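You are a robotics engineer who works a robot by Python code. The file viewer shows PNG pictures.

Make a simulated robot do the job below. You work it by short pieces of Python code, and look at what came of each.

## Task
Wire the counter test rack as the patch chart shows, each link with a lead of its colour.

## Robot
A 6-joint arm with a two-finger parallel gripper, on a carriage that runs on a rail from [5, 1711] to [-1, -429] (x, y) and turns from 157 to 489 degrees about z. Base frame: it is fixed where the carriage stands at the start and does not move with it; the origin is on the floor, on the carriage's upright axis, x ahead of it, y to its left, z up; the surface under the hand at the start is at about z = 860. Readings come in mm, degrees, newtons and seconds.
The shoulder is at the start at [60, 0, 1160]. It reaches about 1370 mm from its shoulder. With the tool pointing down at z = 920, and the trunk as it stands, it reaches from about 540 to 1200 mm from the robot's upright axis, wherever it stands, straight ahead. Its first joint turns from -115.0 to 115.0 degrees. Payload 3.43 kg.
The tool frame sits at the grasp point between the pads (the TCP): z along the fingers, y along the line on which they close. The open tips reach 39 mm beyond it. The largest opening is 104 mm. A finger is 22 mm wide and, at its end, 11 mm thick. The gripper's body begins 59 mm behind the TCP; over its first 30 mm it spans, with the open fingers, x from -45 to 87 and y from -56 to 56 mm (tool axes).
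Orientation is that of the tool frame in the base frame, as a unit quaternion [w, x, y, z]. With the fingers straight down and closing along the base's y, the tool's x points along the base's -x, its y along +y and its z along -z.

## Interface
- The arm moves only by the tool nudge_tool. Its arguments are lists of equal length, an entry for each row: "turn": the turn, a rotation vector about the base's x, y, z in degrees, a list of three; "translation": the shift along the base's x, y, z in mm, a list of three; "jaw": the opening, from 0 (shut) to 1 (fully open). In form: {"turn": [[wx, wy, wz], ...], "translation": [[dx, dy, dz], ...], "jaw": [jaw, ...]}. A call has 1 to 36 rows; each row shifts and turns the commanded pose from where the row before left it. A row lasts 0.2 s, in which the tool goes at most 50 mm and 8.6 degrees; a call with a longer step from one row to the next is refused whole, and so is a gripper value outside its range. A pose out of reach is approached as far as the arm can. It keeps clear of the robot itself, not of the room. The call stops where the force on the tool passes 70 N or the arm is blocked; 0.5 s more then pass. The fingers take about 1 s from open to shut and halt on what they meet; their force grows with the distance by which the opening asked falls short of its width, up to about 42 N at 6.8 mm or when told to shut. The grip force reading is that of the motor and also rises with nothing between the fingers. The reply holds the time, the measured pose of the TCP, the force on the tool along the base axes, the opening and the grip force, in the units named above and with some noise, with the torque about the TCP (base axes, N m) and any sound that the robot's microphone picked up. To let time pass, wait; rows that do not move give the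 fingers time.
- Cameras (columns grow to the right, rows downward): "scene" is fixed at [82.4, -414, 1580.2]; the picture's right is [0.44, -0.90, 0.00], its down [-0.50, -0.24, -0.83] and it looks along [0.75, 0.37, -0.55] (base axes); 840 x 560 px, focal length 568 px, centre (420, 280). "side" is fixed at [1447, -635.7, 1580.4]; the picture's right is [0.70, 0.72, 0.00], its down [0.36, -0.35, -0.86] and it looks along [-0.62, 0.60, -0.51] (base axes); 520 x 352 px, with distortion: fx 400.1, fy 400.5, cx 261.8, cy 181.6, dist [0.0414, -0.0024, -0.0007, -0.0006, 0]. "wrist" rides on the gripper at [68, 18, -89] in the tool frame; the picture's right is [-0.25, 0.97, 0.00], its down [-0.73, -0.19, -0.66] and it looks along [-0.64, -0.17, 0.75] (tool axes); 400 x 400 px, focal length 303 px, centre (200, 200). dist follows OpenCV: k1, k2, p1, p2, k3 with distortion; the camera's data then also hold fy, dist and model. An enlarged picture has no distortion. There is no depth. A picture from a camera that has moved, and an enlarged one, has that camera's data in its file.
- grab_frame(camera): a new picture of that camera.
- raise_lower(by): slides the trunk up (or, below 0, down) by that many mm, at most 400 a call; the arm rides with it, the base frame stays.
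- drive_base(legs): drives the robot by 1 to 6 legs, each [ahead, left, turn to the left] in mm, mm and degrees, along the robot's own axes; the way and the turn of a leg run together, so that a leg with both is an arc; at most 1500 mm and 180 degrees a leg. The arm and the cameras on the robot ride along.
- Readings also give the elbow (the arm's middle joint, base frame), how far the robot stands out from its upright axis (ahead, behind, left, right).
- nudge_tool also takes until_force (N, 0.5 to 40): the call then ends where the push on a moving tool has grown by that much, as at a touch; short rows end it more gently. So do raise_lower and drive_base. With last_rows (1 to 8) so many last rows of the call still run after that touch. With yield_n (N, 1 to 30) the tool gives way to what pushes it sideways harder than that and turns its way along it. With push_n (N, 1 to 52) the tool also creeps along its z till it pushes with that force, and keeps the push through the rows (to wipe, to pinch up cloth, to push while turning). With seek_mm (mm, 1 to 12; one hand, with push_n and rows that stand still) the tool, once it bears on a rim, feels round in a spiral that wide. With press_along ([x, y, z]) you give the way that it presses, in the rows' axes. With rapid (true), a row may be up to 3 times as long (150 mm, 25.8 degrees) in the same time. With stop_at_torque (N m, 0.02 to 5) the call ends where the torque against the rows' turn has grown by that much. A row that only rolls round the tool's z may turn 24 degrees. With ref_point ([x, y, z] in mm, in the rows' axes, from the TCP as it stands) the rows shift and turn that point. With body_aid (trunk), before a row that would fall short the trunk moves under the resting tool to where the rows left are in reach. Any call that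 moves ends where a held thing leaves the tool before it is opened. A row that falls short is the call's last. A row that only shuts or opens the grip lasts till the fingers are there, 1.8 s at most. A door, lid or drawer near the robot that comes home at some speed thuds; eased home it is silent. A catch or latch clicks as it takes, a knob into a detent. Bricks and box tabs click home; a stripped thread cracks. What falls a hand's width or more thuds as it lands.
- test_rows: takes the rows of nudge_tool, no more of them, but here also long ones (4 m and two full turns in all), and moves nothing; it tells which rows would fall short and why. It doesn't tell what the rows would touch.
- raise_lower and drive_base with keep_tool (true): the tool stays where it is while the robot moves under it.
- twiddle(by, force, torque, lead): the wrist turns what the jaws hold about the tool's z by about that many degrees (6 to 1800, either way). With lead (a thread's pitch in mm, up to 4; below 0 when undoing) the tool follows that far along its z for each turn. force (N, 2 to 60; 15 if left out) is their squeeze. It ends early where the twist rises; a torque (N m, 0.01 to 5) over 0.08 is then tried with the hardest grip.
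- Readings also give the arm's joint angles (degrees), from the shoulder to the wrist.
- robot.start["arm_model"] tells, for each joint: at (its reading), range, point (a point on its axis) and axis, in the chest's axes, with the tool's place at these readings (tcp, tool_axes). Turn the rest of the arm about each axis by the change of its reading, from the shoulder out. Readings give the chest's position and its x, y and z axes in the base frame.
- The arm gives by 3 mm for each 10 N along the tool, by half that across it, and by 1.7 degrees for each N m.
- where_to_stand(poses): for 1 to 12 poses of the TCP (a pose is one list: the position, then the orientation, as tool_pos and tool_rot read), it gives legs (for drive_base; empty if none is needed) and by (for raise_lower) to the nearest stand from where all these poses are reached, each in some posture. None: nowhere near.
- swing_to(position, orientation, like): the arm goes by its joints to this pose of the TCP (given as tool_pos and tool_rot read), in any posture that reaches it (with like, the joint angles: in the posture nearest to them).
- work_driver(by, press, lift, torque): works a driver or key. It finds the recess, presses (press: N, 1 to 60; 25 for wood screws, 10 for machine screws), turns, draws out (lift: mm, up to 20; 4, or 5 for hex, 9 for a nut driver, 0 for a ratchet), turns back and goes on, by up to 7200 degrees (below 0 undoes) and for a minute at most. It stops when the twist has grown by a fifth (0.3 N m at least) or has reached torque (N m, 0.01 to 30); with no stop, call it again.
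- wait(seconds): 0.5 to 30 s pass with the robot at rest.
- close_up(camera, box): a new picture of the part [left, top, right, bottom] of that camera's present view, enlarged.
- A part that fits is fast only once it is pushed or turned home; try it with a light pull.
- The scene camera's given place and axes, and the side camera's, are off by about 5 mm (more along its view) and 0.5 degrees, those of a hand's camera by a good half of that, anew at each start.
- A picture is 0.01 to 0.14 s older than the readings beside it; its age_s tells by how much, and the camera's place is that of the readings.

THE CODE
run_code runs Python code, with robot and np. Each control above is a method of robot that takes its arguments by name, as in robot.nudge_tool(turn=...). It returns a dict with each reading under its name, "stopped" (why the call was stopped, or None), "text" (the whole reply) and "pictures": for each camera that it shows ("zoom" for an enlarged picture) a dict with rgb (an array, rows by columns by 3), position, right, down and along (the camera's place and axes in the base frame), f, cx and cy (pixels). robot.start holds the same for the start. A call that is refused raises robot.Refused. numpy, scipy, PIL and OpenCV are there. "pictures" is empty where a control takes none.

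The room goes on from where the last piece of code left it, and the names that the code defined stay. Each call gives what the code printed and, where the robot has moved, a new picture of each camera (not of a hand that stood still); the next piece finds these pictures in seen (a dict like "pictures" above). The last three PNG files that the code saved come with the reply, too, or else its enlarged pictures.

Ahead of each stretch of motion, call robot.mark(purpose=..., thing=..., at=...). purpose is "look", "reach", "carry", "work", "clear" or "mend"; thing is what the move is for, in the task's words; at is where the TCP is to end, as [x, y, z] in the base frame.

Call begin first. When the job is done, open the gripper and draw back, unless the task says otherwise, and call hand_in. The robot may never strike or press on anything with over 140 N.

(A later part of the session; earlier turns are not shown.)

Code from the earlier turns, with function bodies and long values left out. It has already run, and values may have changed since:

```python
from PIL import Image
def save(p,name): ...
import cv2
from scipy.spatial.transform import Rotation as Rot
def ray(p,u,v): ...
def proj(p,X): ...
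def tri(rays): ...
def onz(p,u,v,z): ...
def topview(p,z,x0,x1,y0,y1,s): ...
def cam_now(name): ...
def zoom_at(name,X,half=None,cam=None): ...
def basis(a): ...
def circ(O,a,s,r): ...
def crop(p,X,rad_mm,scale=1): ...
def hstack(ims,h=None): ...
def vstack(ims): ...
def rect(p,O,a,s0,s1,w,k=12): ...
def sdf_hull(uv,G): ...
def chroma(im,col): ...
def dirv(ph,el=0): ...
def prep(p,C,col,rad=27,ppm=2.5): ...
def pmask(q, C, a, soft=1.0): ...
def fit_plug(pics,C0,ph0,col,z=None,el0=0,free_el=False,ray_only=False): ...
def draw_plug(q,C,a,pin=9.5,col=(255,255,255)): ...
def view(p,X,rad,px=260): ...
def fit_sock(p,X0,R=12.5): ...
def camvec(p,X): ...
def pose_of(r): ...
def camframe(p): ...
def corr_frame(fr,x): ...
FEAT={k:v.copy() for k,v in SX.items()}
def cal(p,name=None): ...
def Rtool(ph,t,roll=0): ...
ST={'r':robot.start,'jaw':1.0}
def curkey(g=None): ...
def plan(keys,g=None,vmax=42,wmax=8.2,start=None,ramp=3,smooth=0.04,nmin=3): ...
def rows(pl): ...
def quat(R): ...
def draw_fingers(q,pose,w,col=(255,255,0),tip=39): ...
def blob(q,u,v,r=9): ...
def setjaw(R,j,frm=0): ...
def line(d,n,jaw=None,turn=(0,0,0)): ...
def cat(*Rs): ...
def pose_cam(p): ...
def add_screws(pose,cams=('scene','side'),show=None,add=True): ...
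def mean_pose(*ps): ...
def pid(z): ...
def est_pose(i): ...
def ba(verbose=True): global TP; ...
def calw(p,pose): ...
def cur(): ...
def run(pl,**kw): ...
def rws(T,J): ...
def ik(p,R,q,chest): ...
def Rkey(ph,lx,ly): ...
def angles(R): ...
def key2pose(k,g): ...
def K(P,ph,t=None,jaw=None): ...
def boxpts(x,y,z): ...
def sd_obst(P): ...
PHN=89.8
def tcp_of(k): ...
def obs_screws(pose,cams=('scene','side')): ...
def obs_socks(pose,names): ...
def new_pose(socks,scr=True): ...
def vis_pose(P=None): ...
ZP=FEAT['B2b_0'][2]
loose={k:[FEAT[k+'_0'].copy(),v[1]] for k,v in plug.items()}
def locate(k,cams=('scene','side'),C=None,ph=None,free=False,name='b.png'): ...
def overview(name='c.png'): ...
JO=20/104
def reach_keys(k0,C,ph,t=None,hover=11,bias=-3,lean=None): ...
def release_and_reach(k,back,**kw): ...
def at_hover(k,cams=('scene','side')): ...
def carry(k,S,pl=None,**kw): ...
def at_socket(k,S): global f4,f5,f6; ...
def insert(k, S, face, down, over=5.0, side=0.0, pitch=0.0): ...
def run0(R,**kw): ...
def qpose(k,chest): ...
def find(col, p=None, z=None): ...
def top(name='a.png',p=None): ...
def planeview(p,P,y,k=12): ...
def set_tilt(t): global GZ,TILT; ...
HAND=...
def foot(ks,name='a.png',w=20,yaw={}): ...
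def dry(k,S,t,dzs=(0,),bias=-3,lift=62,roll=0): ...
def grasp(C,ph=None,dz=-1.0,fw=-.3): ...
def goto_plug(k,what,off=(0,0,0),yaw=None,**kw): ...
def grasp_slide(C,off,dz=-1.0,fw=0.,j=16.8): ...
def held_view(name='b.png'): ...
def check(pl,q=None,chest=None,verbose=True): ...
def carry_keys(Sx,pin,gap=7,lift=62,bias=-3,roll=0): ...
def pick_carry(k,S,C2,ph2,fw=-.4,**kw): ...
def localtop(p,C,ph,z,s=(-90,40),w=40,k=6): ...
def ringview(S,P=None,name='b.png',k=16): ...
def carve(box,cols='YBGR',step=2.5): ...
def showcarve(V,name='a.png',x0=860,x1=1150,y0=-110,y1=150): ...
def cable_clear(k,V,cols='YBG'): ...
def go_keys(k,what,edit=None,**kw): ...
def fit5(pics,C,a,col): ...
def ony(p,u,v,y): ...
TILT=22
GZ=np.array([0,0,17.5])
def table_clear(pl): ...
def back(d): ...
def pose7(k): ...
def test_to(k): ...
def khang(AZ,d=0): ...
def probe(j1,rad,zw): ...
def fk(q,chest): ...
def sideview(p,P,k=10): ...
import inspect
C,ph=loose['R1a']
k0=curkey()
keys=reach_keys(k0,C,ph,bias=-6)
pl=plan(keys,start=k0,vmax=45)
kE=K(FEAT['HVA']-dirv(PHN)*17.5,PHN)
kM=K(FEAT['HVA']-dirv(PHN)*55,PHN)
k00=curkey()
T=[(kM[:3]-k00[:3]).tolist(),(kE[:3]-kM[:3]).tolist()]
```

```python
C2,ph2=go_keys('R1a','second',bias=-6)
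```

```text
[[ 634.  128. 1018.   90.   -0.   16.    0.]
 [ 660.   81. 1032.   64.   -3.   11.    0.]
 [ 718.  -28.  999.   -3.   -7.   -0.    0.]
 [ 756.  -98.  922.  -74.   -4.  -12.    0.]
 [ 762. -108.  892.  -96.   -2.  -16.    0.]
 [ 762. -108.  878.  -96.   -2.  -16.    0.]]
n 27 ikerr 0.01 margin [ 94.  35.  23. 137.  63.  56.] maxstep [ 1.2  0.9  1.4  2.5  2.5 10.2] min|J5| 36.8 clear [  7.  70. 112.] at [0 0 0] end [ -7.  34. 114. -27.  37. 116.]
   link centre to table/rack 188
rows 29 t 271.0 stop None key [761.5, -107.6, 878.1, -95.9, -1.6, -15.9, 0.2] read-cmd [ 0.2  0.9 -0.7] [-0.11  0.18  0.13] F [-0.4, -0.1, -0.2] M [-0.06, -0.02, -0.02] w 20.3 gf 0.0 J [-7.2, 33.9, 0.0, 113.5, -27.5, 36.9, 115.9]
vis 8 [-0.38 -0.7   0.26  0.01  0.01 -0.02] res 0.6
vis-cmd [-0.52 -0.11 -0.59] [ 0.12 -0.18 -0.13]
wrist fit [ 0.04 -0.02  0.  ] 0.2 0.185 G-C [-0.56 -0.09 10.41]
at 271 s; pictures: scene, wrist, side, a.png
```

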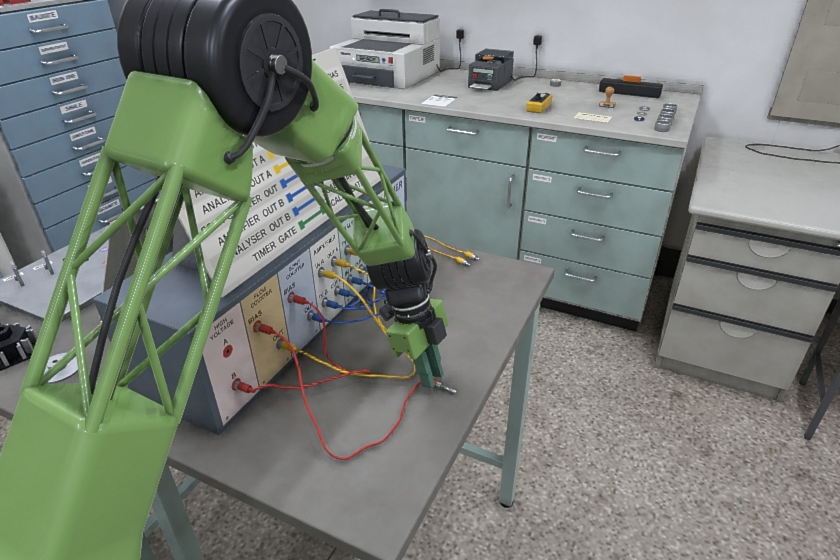

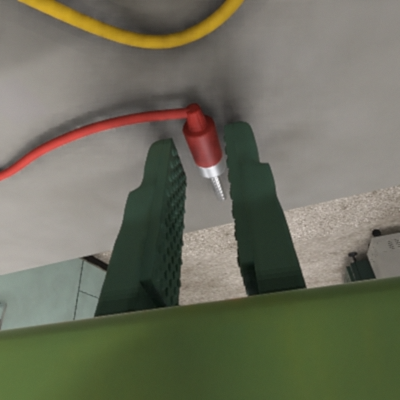

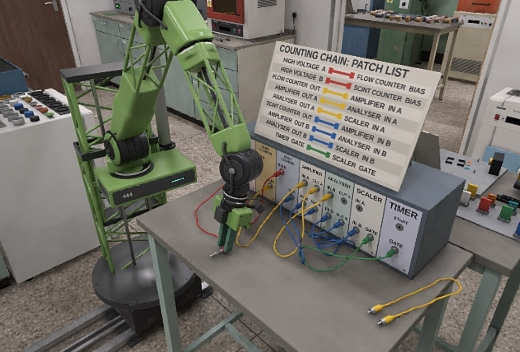

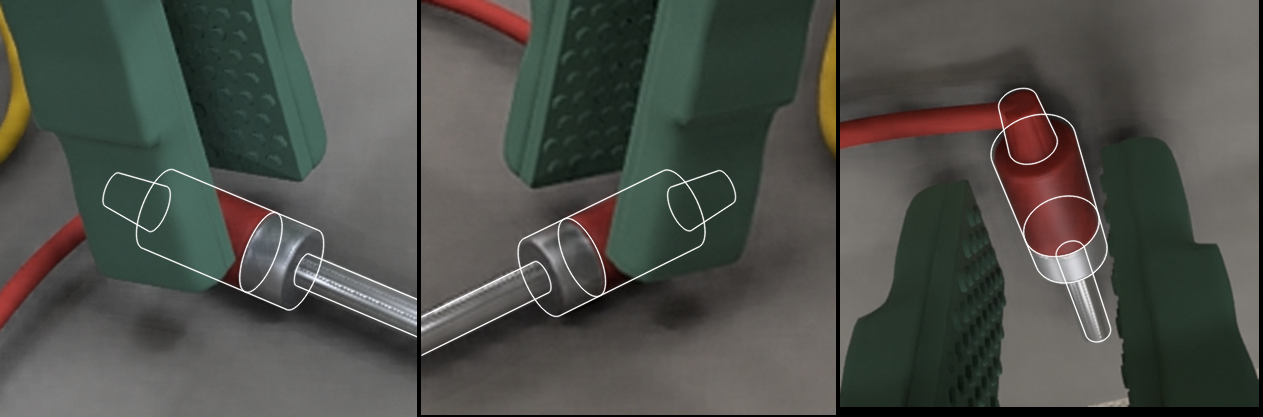

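```python
C,ph=loose['R1a']; grasp((C2+C)/2,fw=-.3)
keys=carry_keys('HVA',30,lift=125,bias=-3); keys[2][:3]=[680,-68,1006]; keys[3][:3]=[586,14,1005]
print(np.round(keys,0)); pl=plan(keys); R=rows(pl); R['jaw']=[0]*len(R['jaw']); t=robot.test_rows(**R)['text']; assert t.startswith('every'),t
r=carry('R1a','HVA',pl=pl); assert r['stopped'] is None; at_socket('R1a','HVA')
```

```text
rows 6 t 272.5 stop None key [761.6, -107.4, 866.1, -95.8, -1.8, -16.0, 0.0] read-cmd [0.6 0.7 0.6] [-0.16 -0.21 -0.1 ] F [0.4, -0.2, 4.7] M [0.0, -0.07, 0.01] w 13.9 gf 41.5 J [-7.2, 34.6, 0.0, 113.8, -28.3, 35.9, 116.9]
   mean force: [-0.32, -0.5, 3.39]
[[ 762. -107.  880.  -94.   -2.  -16.    0.]
 [ 750.  -97.  954.  -68.   -3.  -11.    0.]
 [ 680.  -68. 1006.   -3.   -4.   -0.    0.]
 [ 586.   14. 1005.   62.   -1.   11.    0.]
 [ 564.   89.  995.   90.    0.   16.    0.]
 [ 564.   99.  995.   90.    0.   16.    0.]]
n 27 ikerr 0.01 margin [ 97.  32.  15. 136.  68.  55.] maxstep [ 2.3  1.6  1.7  3.   2.1 10.6] min|J5| 35.6 clear [ 39. 106. 157.] at [27 27 27] end [ -15.   14.  132.   28.   36. -108.]
   link centre to table/rack 230
rows 27 t 278.4 stop None key [564.2, 98.7, 995.3, 89.8, 0.1, 16.0, 0.0] read-cmd [-0.2  0.8 -0.6] [ 0.01  0.27 -0.01] F [-0.3, 0.1, -0.4] M [-0.03, 0.02, -0.02] w 13.9 gf 42.3 J [-15.0, 14.1, 0.0, 132.0, 28.0, 35.9, -107.8]
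vis 8 [ 0.2  -0.06  0.29 -0.02 -0.02  0.03] res 0.8
vis-cmd [ 0.37  0.51 -0.54] [ 0.03 -0.25  0.06]
socket-G [-0.18 54.49  0.14] [89.83 -0.2  16.06]
at 278 s; pictures: scene, wrist, side, a.png
```

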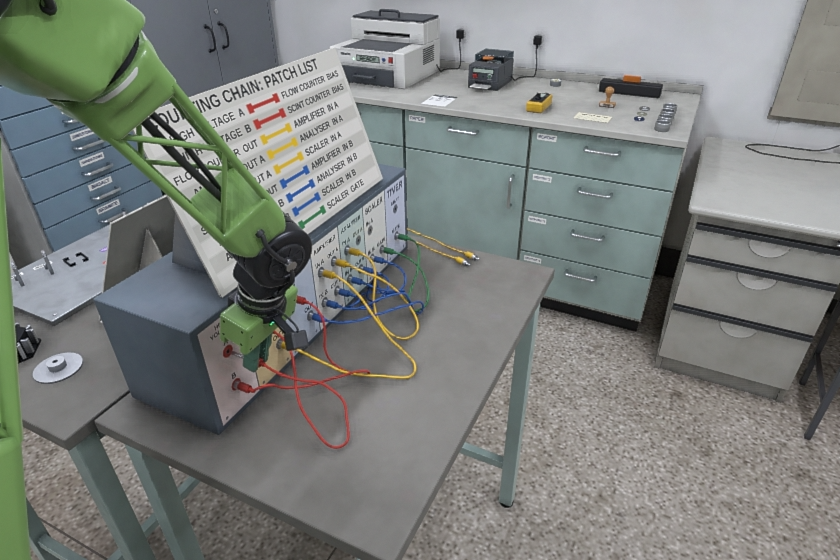

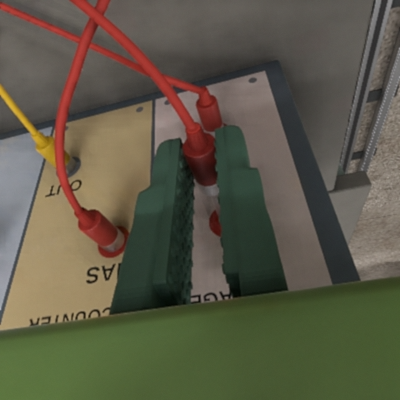

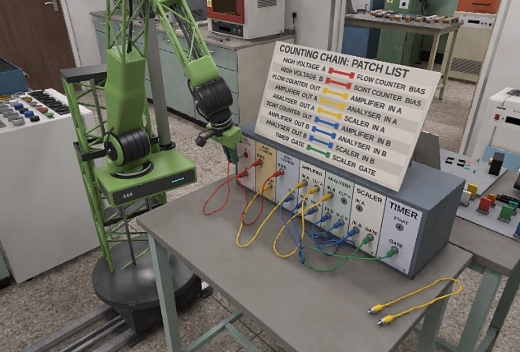

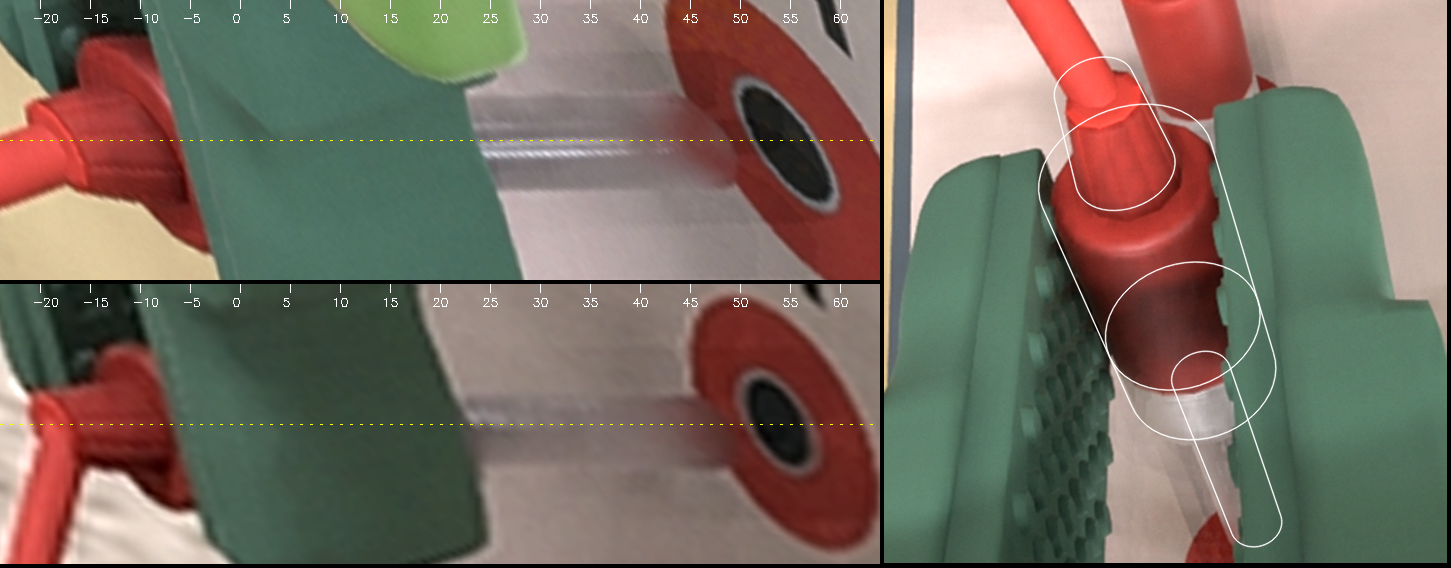

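```python
ringview('HVA')
```

```text
at 278 s; pictures: b.png
```

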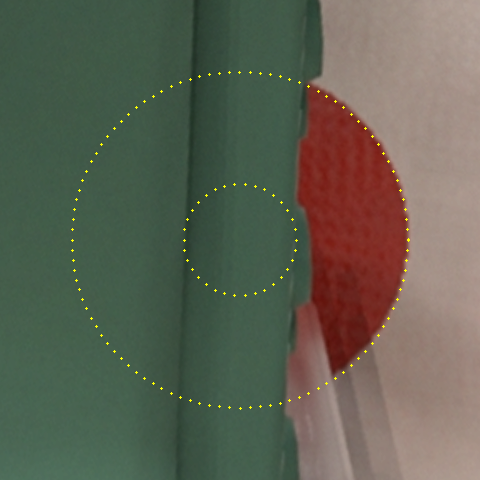

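```python
r=insert('R1a','HVA',19.3,.4,over=5.5,side=-.3)
```

```text
gap 5.2 lateral [-0.62  0.    0.49] turn [-0.  0. -0.]
rows 13 t 281.1 stop None key [564.1, 139.5, 995.3, 89.8, -0.2, 16.1, 0.0] read-cmd [ 0.2 -3.7  1.1] [-0.54  0.03 -0.07] F [1.5, -14.9, -4.1] M [-0.35, 0.0, 0.01] w 13.9 gf 41.7 J [-19.4, 14.3, 0.0, 131.4, 27.3, 35.0, -102.9]
   heard: snap
vis 8 [ 0.26 -0.25 -0.52 -0.01  0.    0.01] res 0.6
collar gap -0.95 overtravel 4.15 lat [ 0.16 -0.    0.44]
at 281 s; pictures: scene, wrist, side, 851_zoom.png, 852_zoom.png
```

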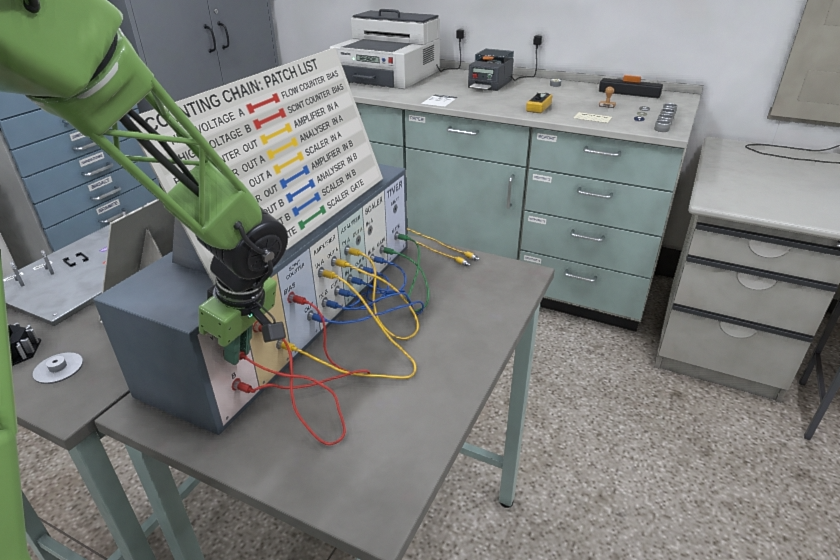

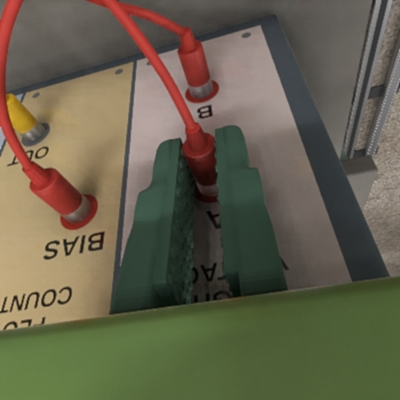

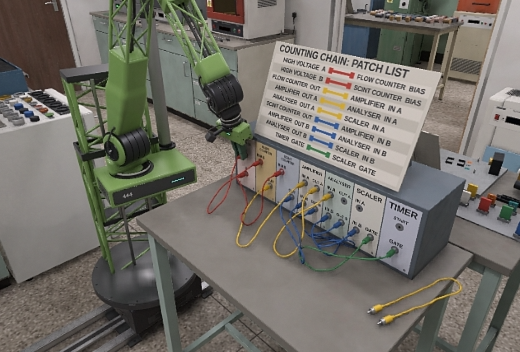

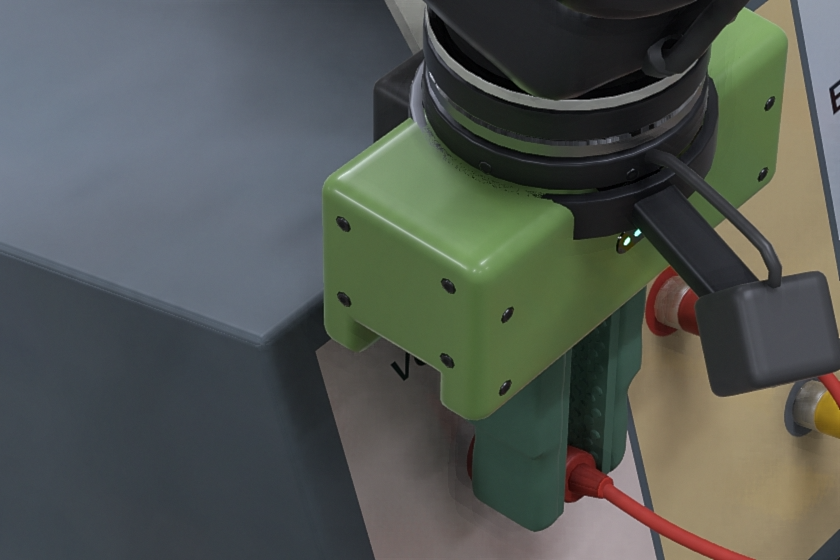

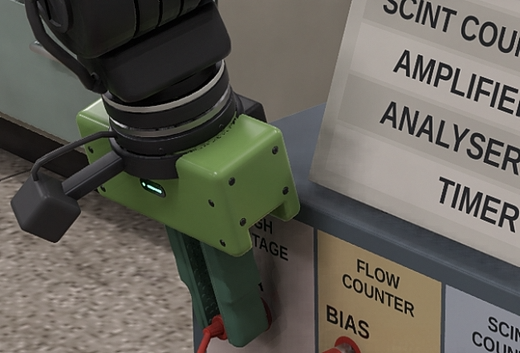

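```python
ia=locate('Y3a'); ib=locate('Y3b'); Image.fromarray(vstack([ia,ib])).save('b.png')
foot(['Y3a','Y3b'],w=16.8)
X=np.array([1190,130,865.])
pS=cal(zoom_at('side',X,half=85)) if 'half' in inspect.signature(zoom_at).parameters else None
im=topview(pS,863,1040,1320,-80,360,2.)
Image.fromarray(hstack([im,np.asarray(pS['rgb']).astype(np.uint8)])).save('c.png')
```

```text
Y3a [1164.28    6.51  867.09] -108.0 0 res 0.068 moved [-0.  -0.1 -0.1]
Y3b [1196.62   -4.06  867.09] -108.1 0 res 0.065 moved [ 0.  -0.1 -0. ]
at 281 s; pictures: b.png, a.png, c.png
```

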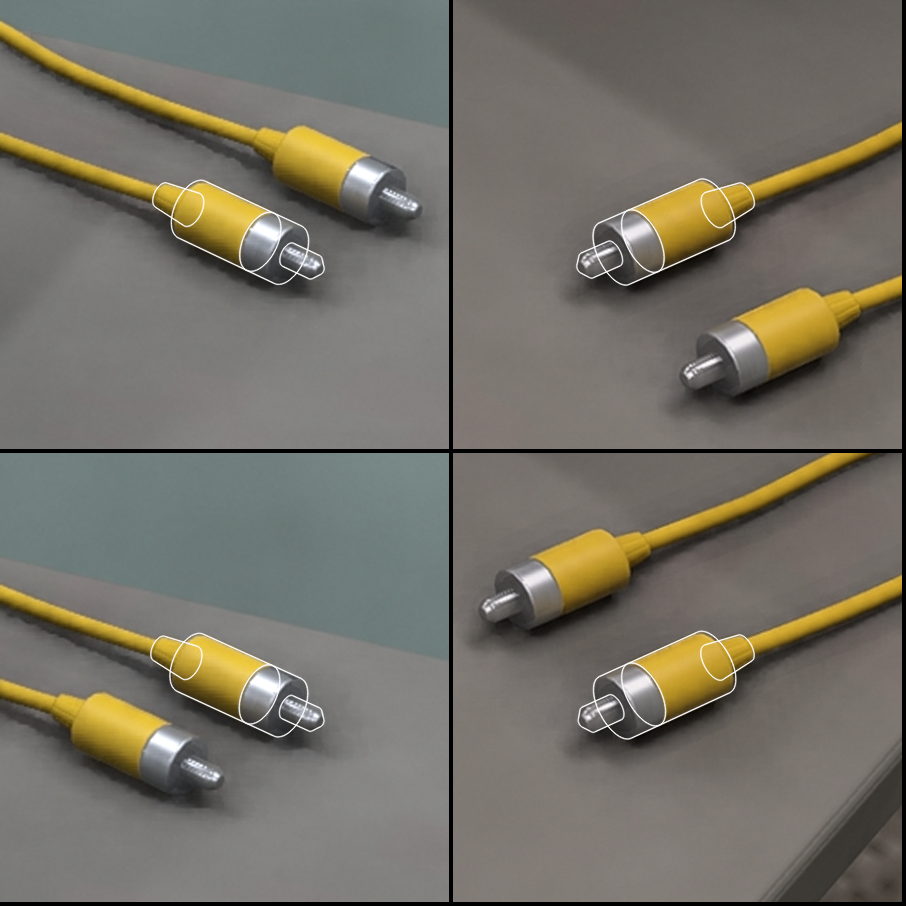

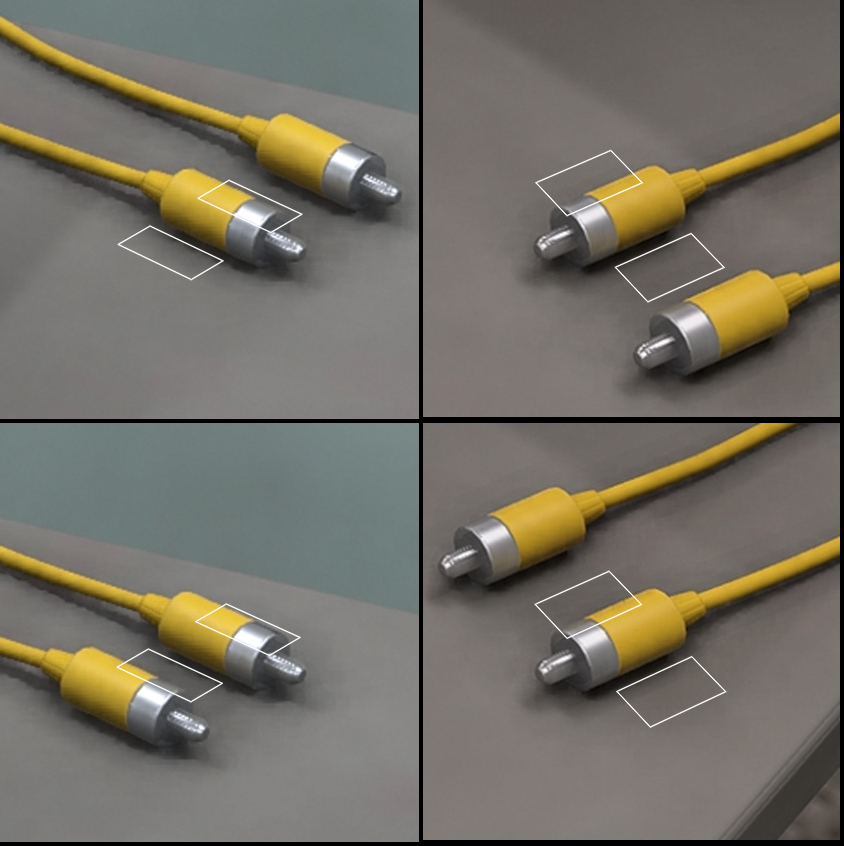

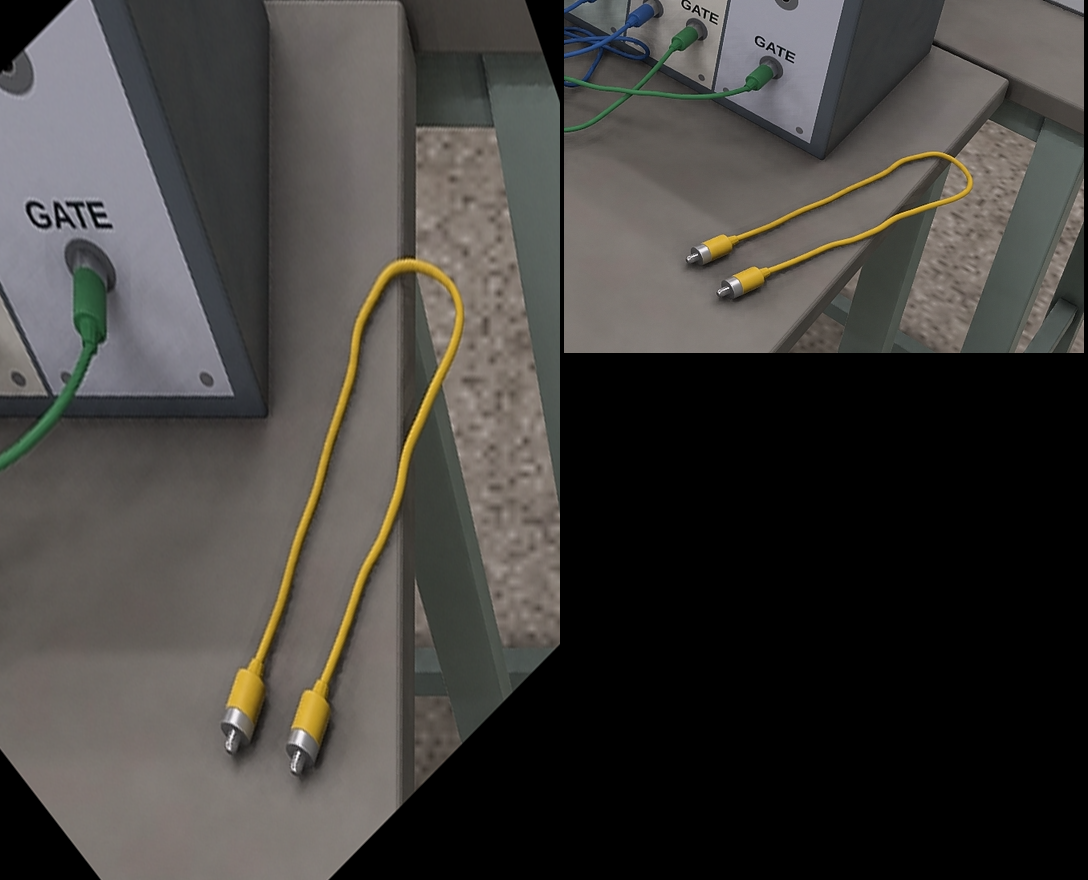

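```python
ch0=np.array(ST['r']['chest position']); H=np.array(ST['r']['chest axes']).T
L1=np.hypot(383.5-60,611.2); L2=np.hypot(811.1-383.5,611.2-435.4); print(L1,L2,L1+L2)
set_tilt(15)
def wristc(k):
    p,R=key2pose(k,GZ); return p-R[:,2]*(435.4-220.9)
for dz in (0,40,80,120,160,200,240):
    sh=ch0+[0,0,dz]+H@[60,0,0]; out=[]
    for nm,kk in(('Y3a',K(*loose['Y3a'])),('Y3b',K(*loose['Y3b'])),('Y3b hov',K(loose['Y3b'][0]+[0,0,25],loose['Y3b'][1]))):
        out.append((nm,wristc(kk).round(0).tolist(),round(np.linalg.norm(wristc(kk)-sh),1)))
    print(dz,out)
for k in('Y3a','Y3b'):
    p,R=key2pose(K(*loose[k]),GZ); q=Rot.from_matrix(R).as_quat(); print(k,robot.where_to_stand(poses=[list(p)+[q[3],*q[:3]]])['text'])
set_tilt(16)
```

```text
691.5328553293763 462.3282383761563 1153.8610937055325
0 [('Y3a', [1183.0, 64.0, 1092.0], np.float64(1138.5)), ('Y3b', [1215.0, 53.0, 1092.0], np.float64(1169.8)), ('Y3b hov', [1215.0, 53.0, 1117.0], np.float64(1173.8))]
40 [('Y3a', [1183.0, 64.0, 1092.0], np.float64(1133.0)), ('Y3b', [1215.0, 53.0, 1092.0], np.float64(1164.5)), ('Y3b hov', [1215.0, 53.0, 1117.0], np.float64(1167.6))]
80 [('Y3a', [1183.0, 64.0, 1092.0], np.float64(1129.0)), ('Y3b', [1215.0, 53.0, 1092.0], np.float64(1160.5)), ('Y3b hov', [1215.0, 53.0, 1117.0], np.float64(1162.8))]
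120 [('Y3a', [1183.0, 64.0, 1092.0], np.float64(1126.3)), ('Y3b', [1215.0, 53.0, 1092.0], np.float64(1157.9)), ('Y3b hov', [1215.0, 53.0, 1117.0], np.float64(1159.4))]
160 [('Y3a', [1183.0, 64.0, 1092.0], np.float64(1125.1)), ('Y3b', [1215.0, 53.0, 1092.0], np.float64(1156.7)), ('Y3b hov', [1215.0, 53.0, 1117.0], np.float64(1157.3))]
200 [('Y3a', [1183.0, 64.0, 1092.0], np.float64(1125.3)), ('Y3b', [1215.0, 53.0, 1092.0], np.float64(1156.9)), ('Y3b hov', [1215.0, 53.0, 1117.0], np.float64(1156.6))]
240 [('Y3a', [1183.0, 64.0, 1092.0], np.float64(1126.9)), ('Y3b', [1215.0, 53.0, 1092.0], np.float64(1158.5)), ('Y3b hov', [1215.0, 53.0, 1117.0], np.float64(1157.3))]
Y3a legs: None
by: None
Y3b legs: None
by: None
at 281 s; pictures: scene, wrist, side
```

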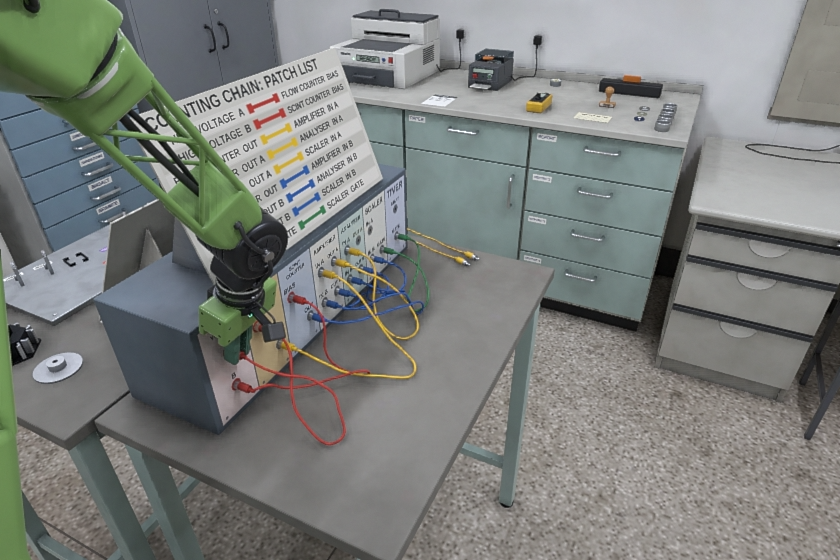

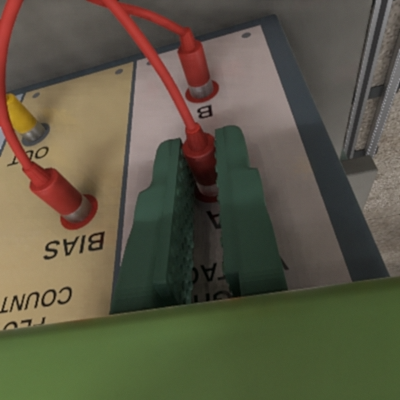

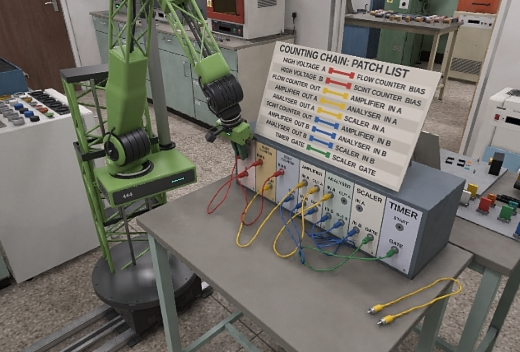

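```python
set_tilt(15)
C,ph=loose['Y3a']; k0=curkey(); k0[:3]-=dirv(PHN)*ST['back']; k0[6]=JO
def kk(P,ph,t=15,lx=0,jaw=None):
    k=K(np.array(P,float),ph,t,JO if jaw is None else jaw); k[4]+=lx; return k
keys=reach_keys(k0,C,ph)
keys=[keys[0],kk([600,70,1032],72,14,-1),kk([760,-15,1028],15,6,-4),kk([950,-38,1012],-48,10,-6),kk([1085,-24,975],-88,14,-3),kk([1146,-2,922],-104,15,-1),kk(C+[-1.5,-.5,25],ph),keys[-1]]
print(np.round(keys,0)); pl=plan(keys,start=k0,vmax=46); Q,cl=check(pl)
sh=lambda q: fk(q,ch0)[2]
D=pl[0]
def hand_to(D,pts):
    return [round(float(np.min(np.linalg.norm((lambda P:P[0]+HAND@P[1].T)(key2pose(k,GZ))[:,None]-pts[None],axis=2))),0) for k in D]
plugs=np.array([FEAT[S]-[0,d,0] for S in('HVB','FBIAS','FOUT','SBIAS','SOUT','AINA','AOUTA','NINA','CGATE','TGATE') for d in(10,25,40)])
print(hand_to(D,plugs)); print(np.round(Q[-8:],1)); print(cl[-10:].round(0)); print(table_clear(pl))
B=rows(pl); B['jaw']=[JO]*len(B['jaw']); R=cat(rws([-dirv(PHN)*ST['back'],[0,0,0]],[0,JO]),B); print(len(R['jaw']),robot.test_rows(**R)['text'])
print(HAND.min(0),HAND.max(0),len(HAND))
```

```text
[[ 564.  129. 1018.   90.   -0.   16.    0.]
 [ 600.   70. 1032.   72.    3.   13.    0.]
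 [ 760.  -15. 1028.   15.    2.    2.    0.]
 [ 950.  -38. 1012.  -48.    1.   -7.    0.]
 [1085.  -24.  975.  -88.   -3.  -14.    0.]
 [1146.   -2.  922. -104.   -5.  -15.    0.]
 [1163.    6.  892. -108.   -5.  -14.    0.]
 [1164.    7.  878. -108.   -5.  -14.    0.]]
n 29 ikerr 0.02 margin [ 93.  30.  15. 136.  26.  59.] maxstep [2.2 5.6 9.8 3.  5.5 9.6] min|J5| 35.0 clear [ 6. 33. 46.] at [ 0 29 29] end [-14.  70.  28. -14.  89. 113.]
   link centre to table/rack 109
[47.0, 52.0, 54.0, 49.0, 52.0, 62.0, 65.0, 77.0, 94.0, 97.0, 102.0, 112.0, 120.0, 119.0, 122.0, 124.0, 124.0, 126.0, 126.0, 123.0, 118.0, 121.0, 126.0, 142.0, 138.0, 124.0, 101.0, 80.0, 60.0, 54.0]
[[-11.2  44.8  69.5 -12.2  67.   74.3]
 [-11.7  47.9  63.9 -13.4  70.5  82.5]
 [-12.1  51.4  57.4 -14.1  74.3  90.3]
 [-12.5  55.6  49.7 -14.3  78.8  97.7]
 [-13.   61.2  39.9 -14.3  84.3 105. ]
 [-13.5  66.4  31.  -14.2  88.3 110.5]
 [-13.7  69.1  27.1 -13.9  89.5 112.7]
 [-13.7  69.6  27.7 -13.9  88.5 113. ]]
[[ 91. 155. 173.]
 [ 83. 146. 164.]
 [ 76. 135. 153.]
 [ 70. 124. 141.]
 [ 64. 112. 128.]
 [ 56. 100. 115.]
 [ 43.  75.  93.]
 [ 37.  54.  68.]
 [ 41.  41.  51.]
 [ 42.  33.  46.]]
[125.69616131 138.21024517 154.68894125 160.20551723 162.32402502 161.99307548 161.62298564 161.31318548 161.06621107 160.86292549 160.66722784 160.43164133
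 160.07729764 159.03651526 157.22683813 155.11443922 152.70575729 150.00208614 147.00096485 143.69797519 139.94495662 134.98274398 128.5698006  120.50702969
 110.53956655  96.75229895  71.19625589  43.45783976  21.29339574   8.62050236]
31 every row is in reach
[ -45.  -56. -170.] [87.  56.  22.5] 60
at 281 s; pictures: scene, wrist, side
```

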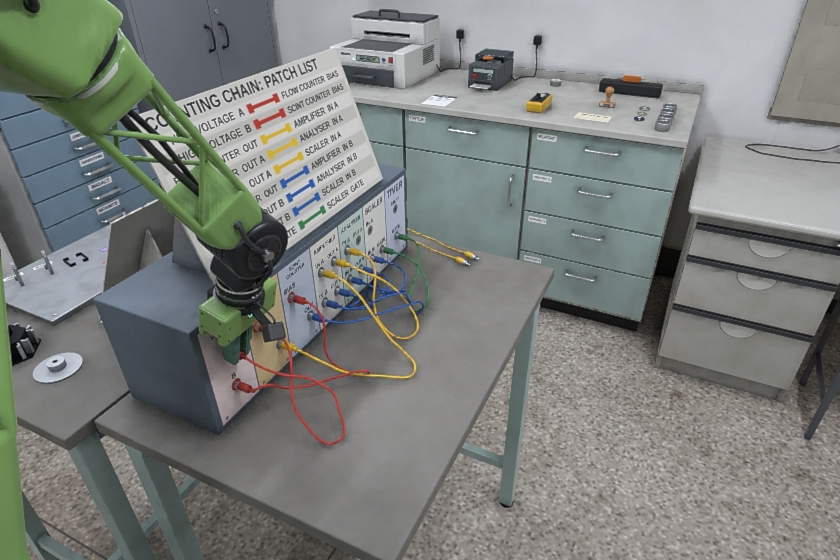

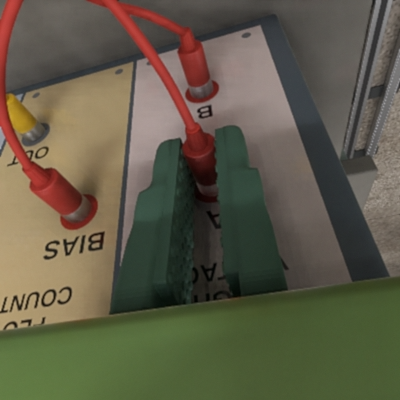

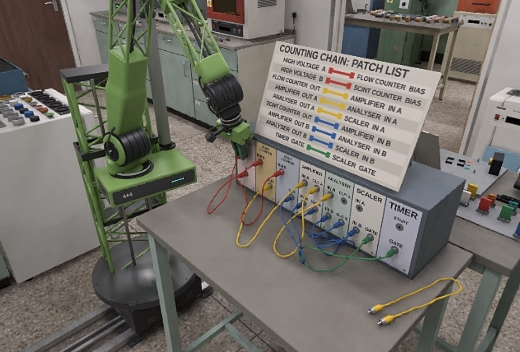

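```python
robot.mark(purpose='reach',thing='yellow lead, first plug',at=tcp_of(K(C,ph)))
r=run(R); assert r['stopped'] is None; print(r['chest position']); C2,ph2=at_hover('Y3a')
```

```text
rows 31 t 288.0 stop None key [1164.3, 6.5, 878.1, -108.0, -4.6, -14.3, 0.2] read-cmd [ 1.8 -1.1 -0.8] [0.13 0.15 0.05] F [0.0, -0.3, 0.4] M [0.02, 0.03, 0.03] w 19.5 gf 0.0 J [-13.6, 70.4, 0.0, 25.6, -13.8, 89.8, 112.5]
[1.3, -0.5, 917.7]
vis 8 [-0.62  0.3   0.67 -0.01 -0.03  0.01] res 0.7
vis-cmd [ 0.72 -0.34  0.21] [ 0.04 -0.13  0.09]
wrist fit [0.15 0.28 0.  ] -0.2 0.112 G-C [ 0.58 -0.61 11.21]
at 288 s; pictures: scene, wrist, side, a.png
```

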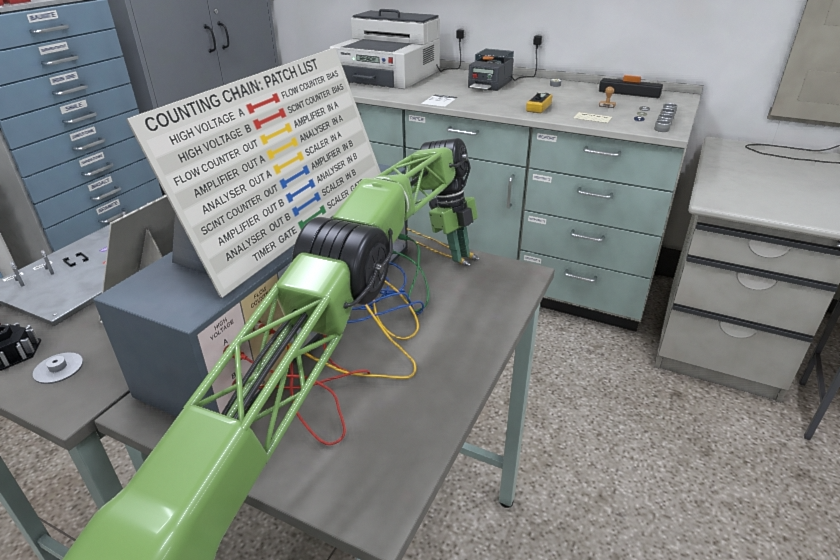

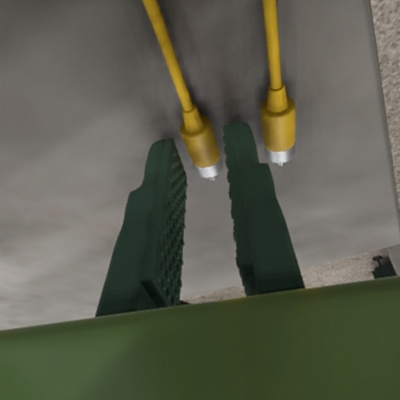

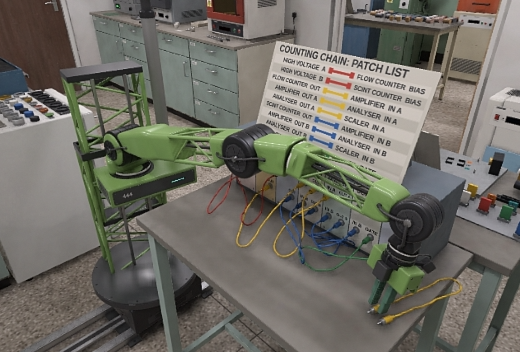

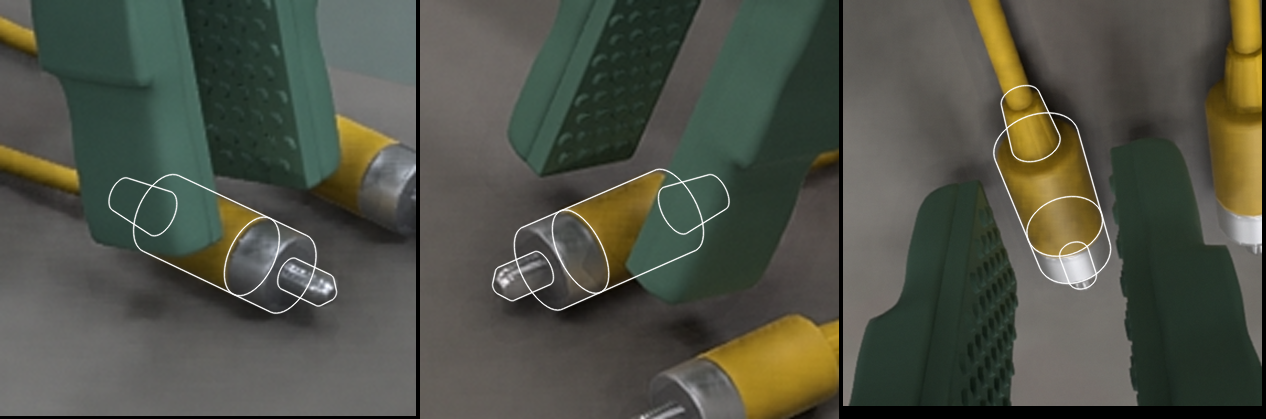

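```python
C,ph=loose['Y3a']; grasp((C2+C)/2,fw=-.3)
g=curkey()
keys=[kk(g[:3]+[-1.5,-1.5,14],-107,jaw=0),kk([1128,-40,920],-101,jaw=0,lx=-1),kk([1035,-98,944],-89,jaw=0,lx=-2),kk([880,-128,948],-72,jaw=0,lx=-3),kk([715,-136,950],-52,13,jaw=0,lx=-5)]
pl=plan(keys,vmax=36); Q,cl=check(pl); assert cl.min()>20
R=rows(pl); R['jaw']=[0]*len(R['jaw']); t=robot.test_rows(**R)['text']; assert t.startswith('every'),t
robot.mark(purpose='carry',thing='yellow lead, drawn in from the table edge',at=tcp_of(keys[-1]))
r=run(R); ov=overview(); top('a.png')
```

```text
rows 6 t 289.7 stop None key [1164.4, 6.9, 866.1, -108.0, -4.8, -14.2, 0.0] read-cmd [ 0.3  0.4 -0. ] [0.04 0.02 0.03] F [0.3, 0.0, 0.6] M [-0.01, 0.03, 0.02] w 13.8 gf 42.1 J [-13.6, 70.1, 0.0, 27.5, -13.8, 88.1, 113.0]
   mean force: [0.21, -0.33, 1.45]
n 18 ikerr 0.02 margin [ 98.  43.  26. 144.  27.  59.] maxstep [1.2 3.9 7.8 0.7 4.6 4.6] min|J5| 33.4 clear [40. 28. 41.] at [1 0 0] end [ -2.  25. 118. -18.  33.  59.]
   link centre to table/rack 101
rows 18 t 293.8 stop None key [715.0, -136.0, 950.0, -52.0, 3.0, -10.2, 0.0] read-cmd [-2.7  0.6 -0.2] [0.01 0.1  0.2 ] F [0.7, 0.0, -0.1] M [0.0, 0.02, 0.01] w 13.8 gf 42.1 J [-2.3, 25.3, 0.0, 118.4, -17.8, 33.3, 59.0]
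at 294 s; pictures: scene, wrist, side, c.png, a.png
```

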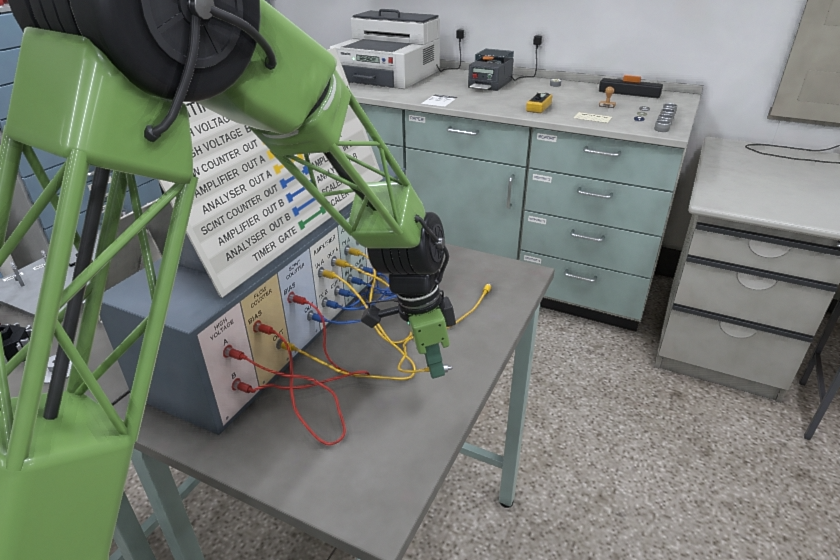

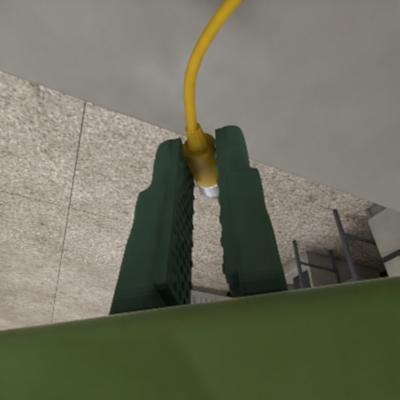

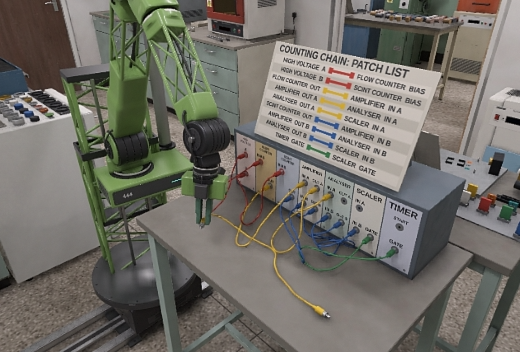

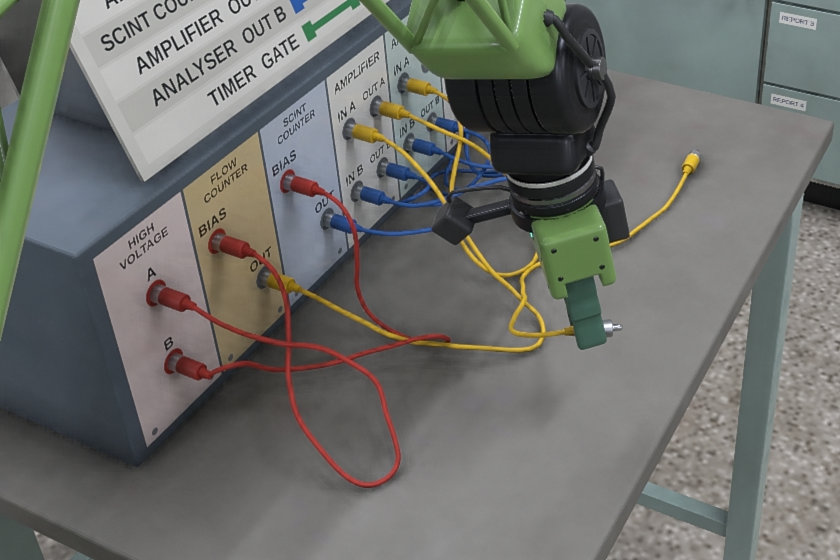

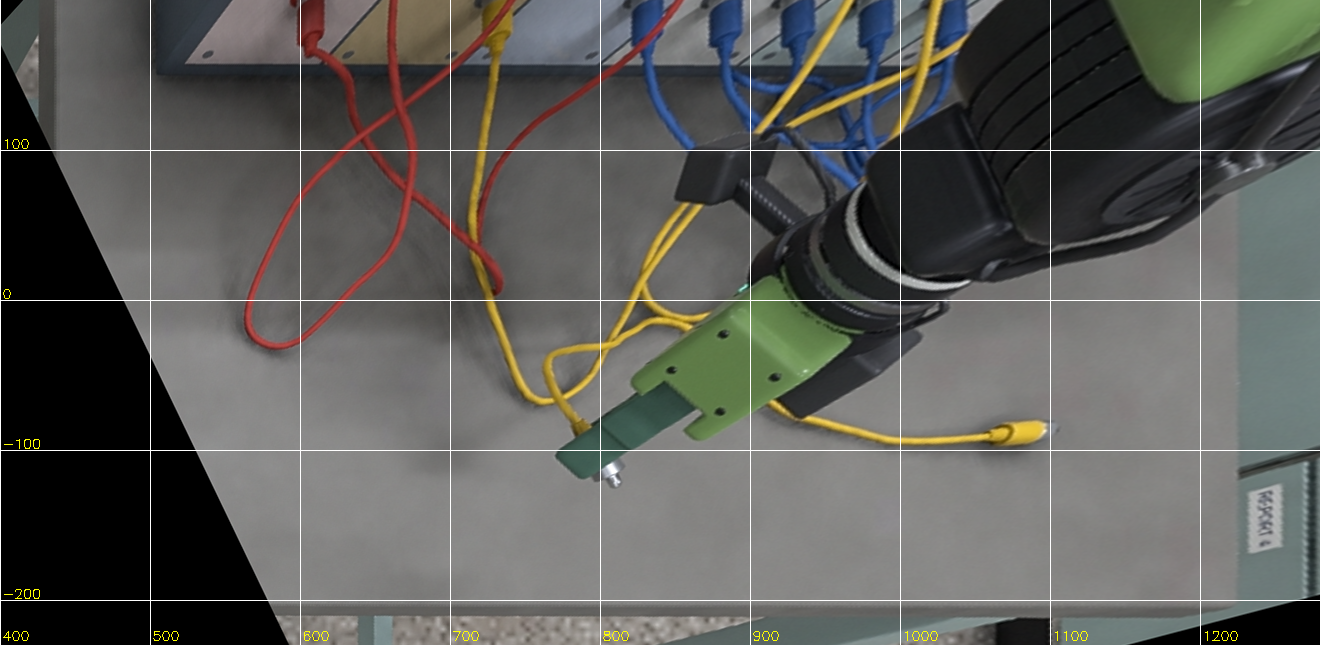

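```python
X=np.array([800,-50,890.])
a=zoom_at('side',X,half=62); b=zoom_at('scene',X,half=85)
A=cv2.resize(np.asarray(a['rgb']).astype(np.uint8),None,fx=1.59,fy=1.59,interpolation=cv2.INTER_CUBIC)
Image.fromarray(hstack([A,np.asarray(b['rgb']).astype(np.uint8)])).save('a.png')
locate('Y3b',C=[1080,-88,ZP],ph=7)
```

```text
Y3b [1079.24  -96.39  867.09] -1.2 0 res 0.095 moved [-117.4  -92.3    0. ]
at 296 s; pictures: a.png, b.png
```

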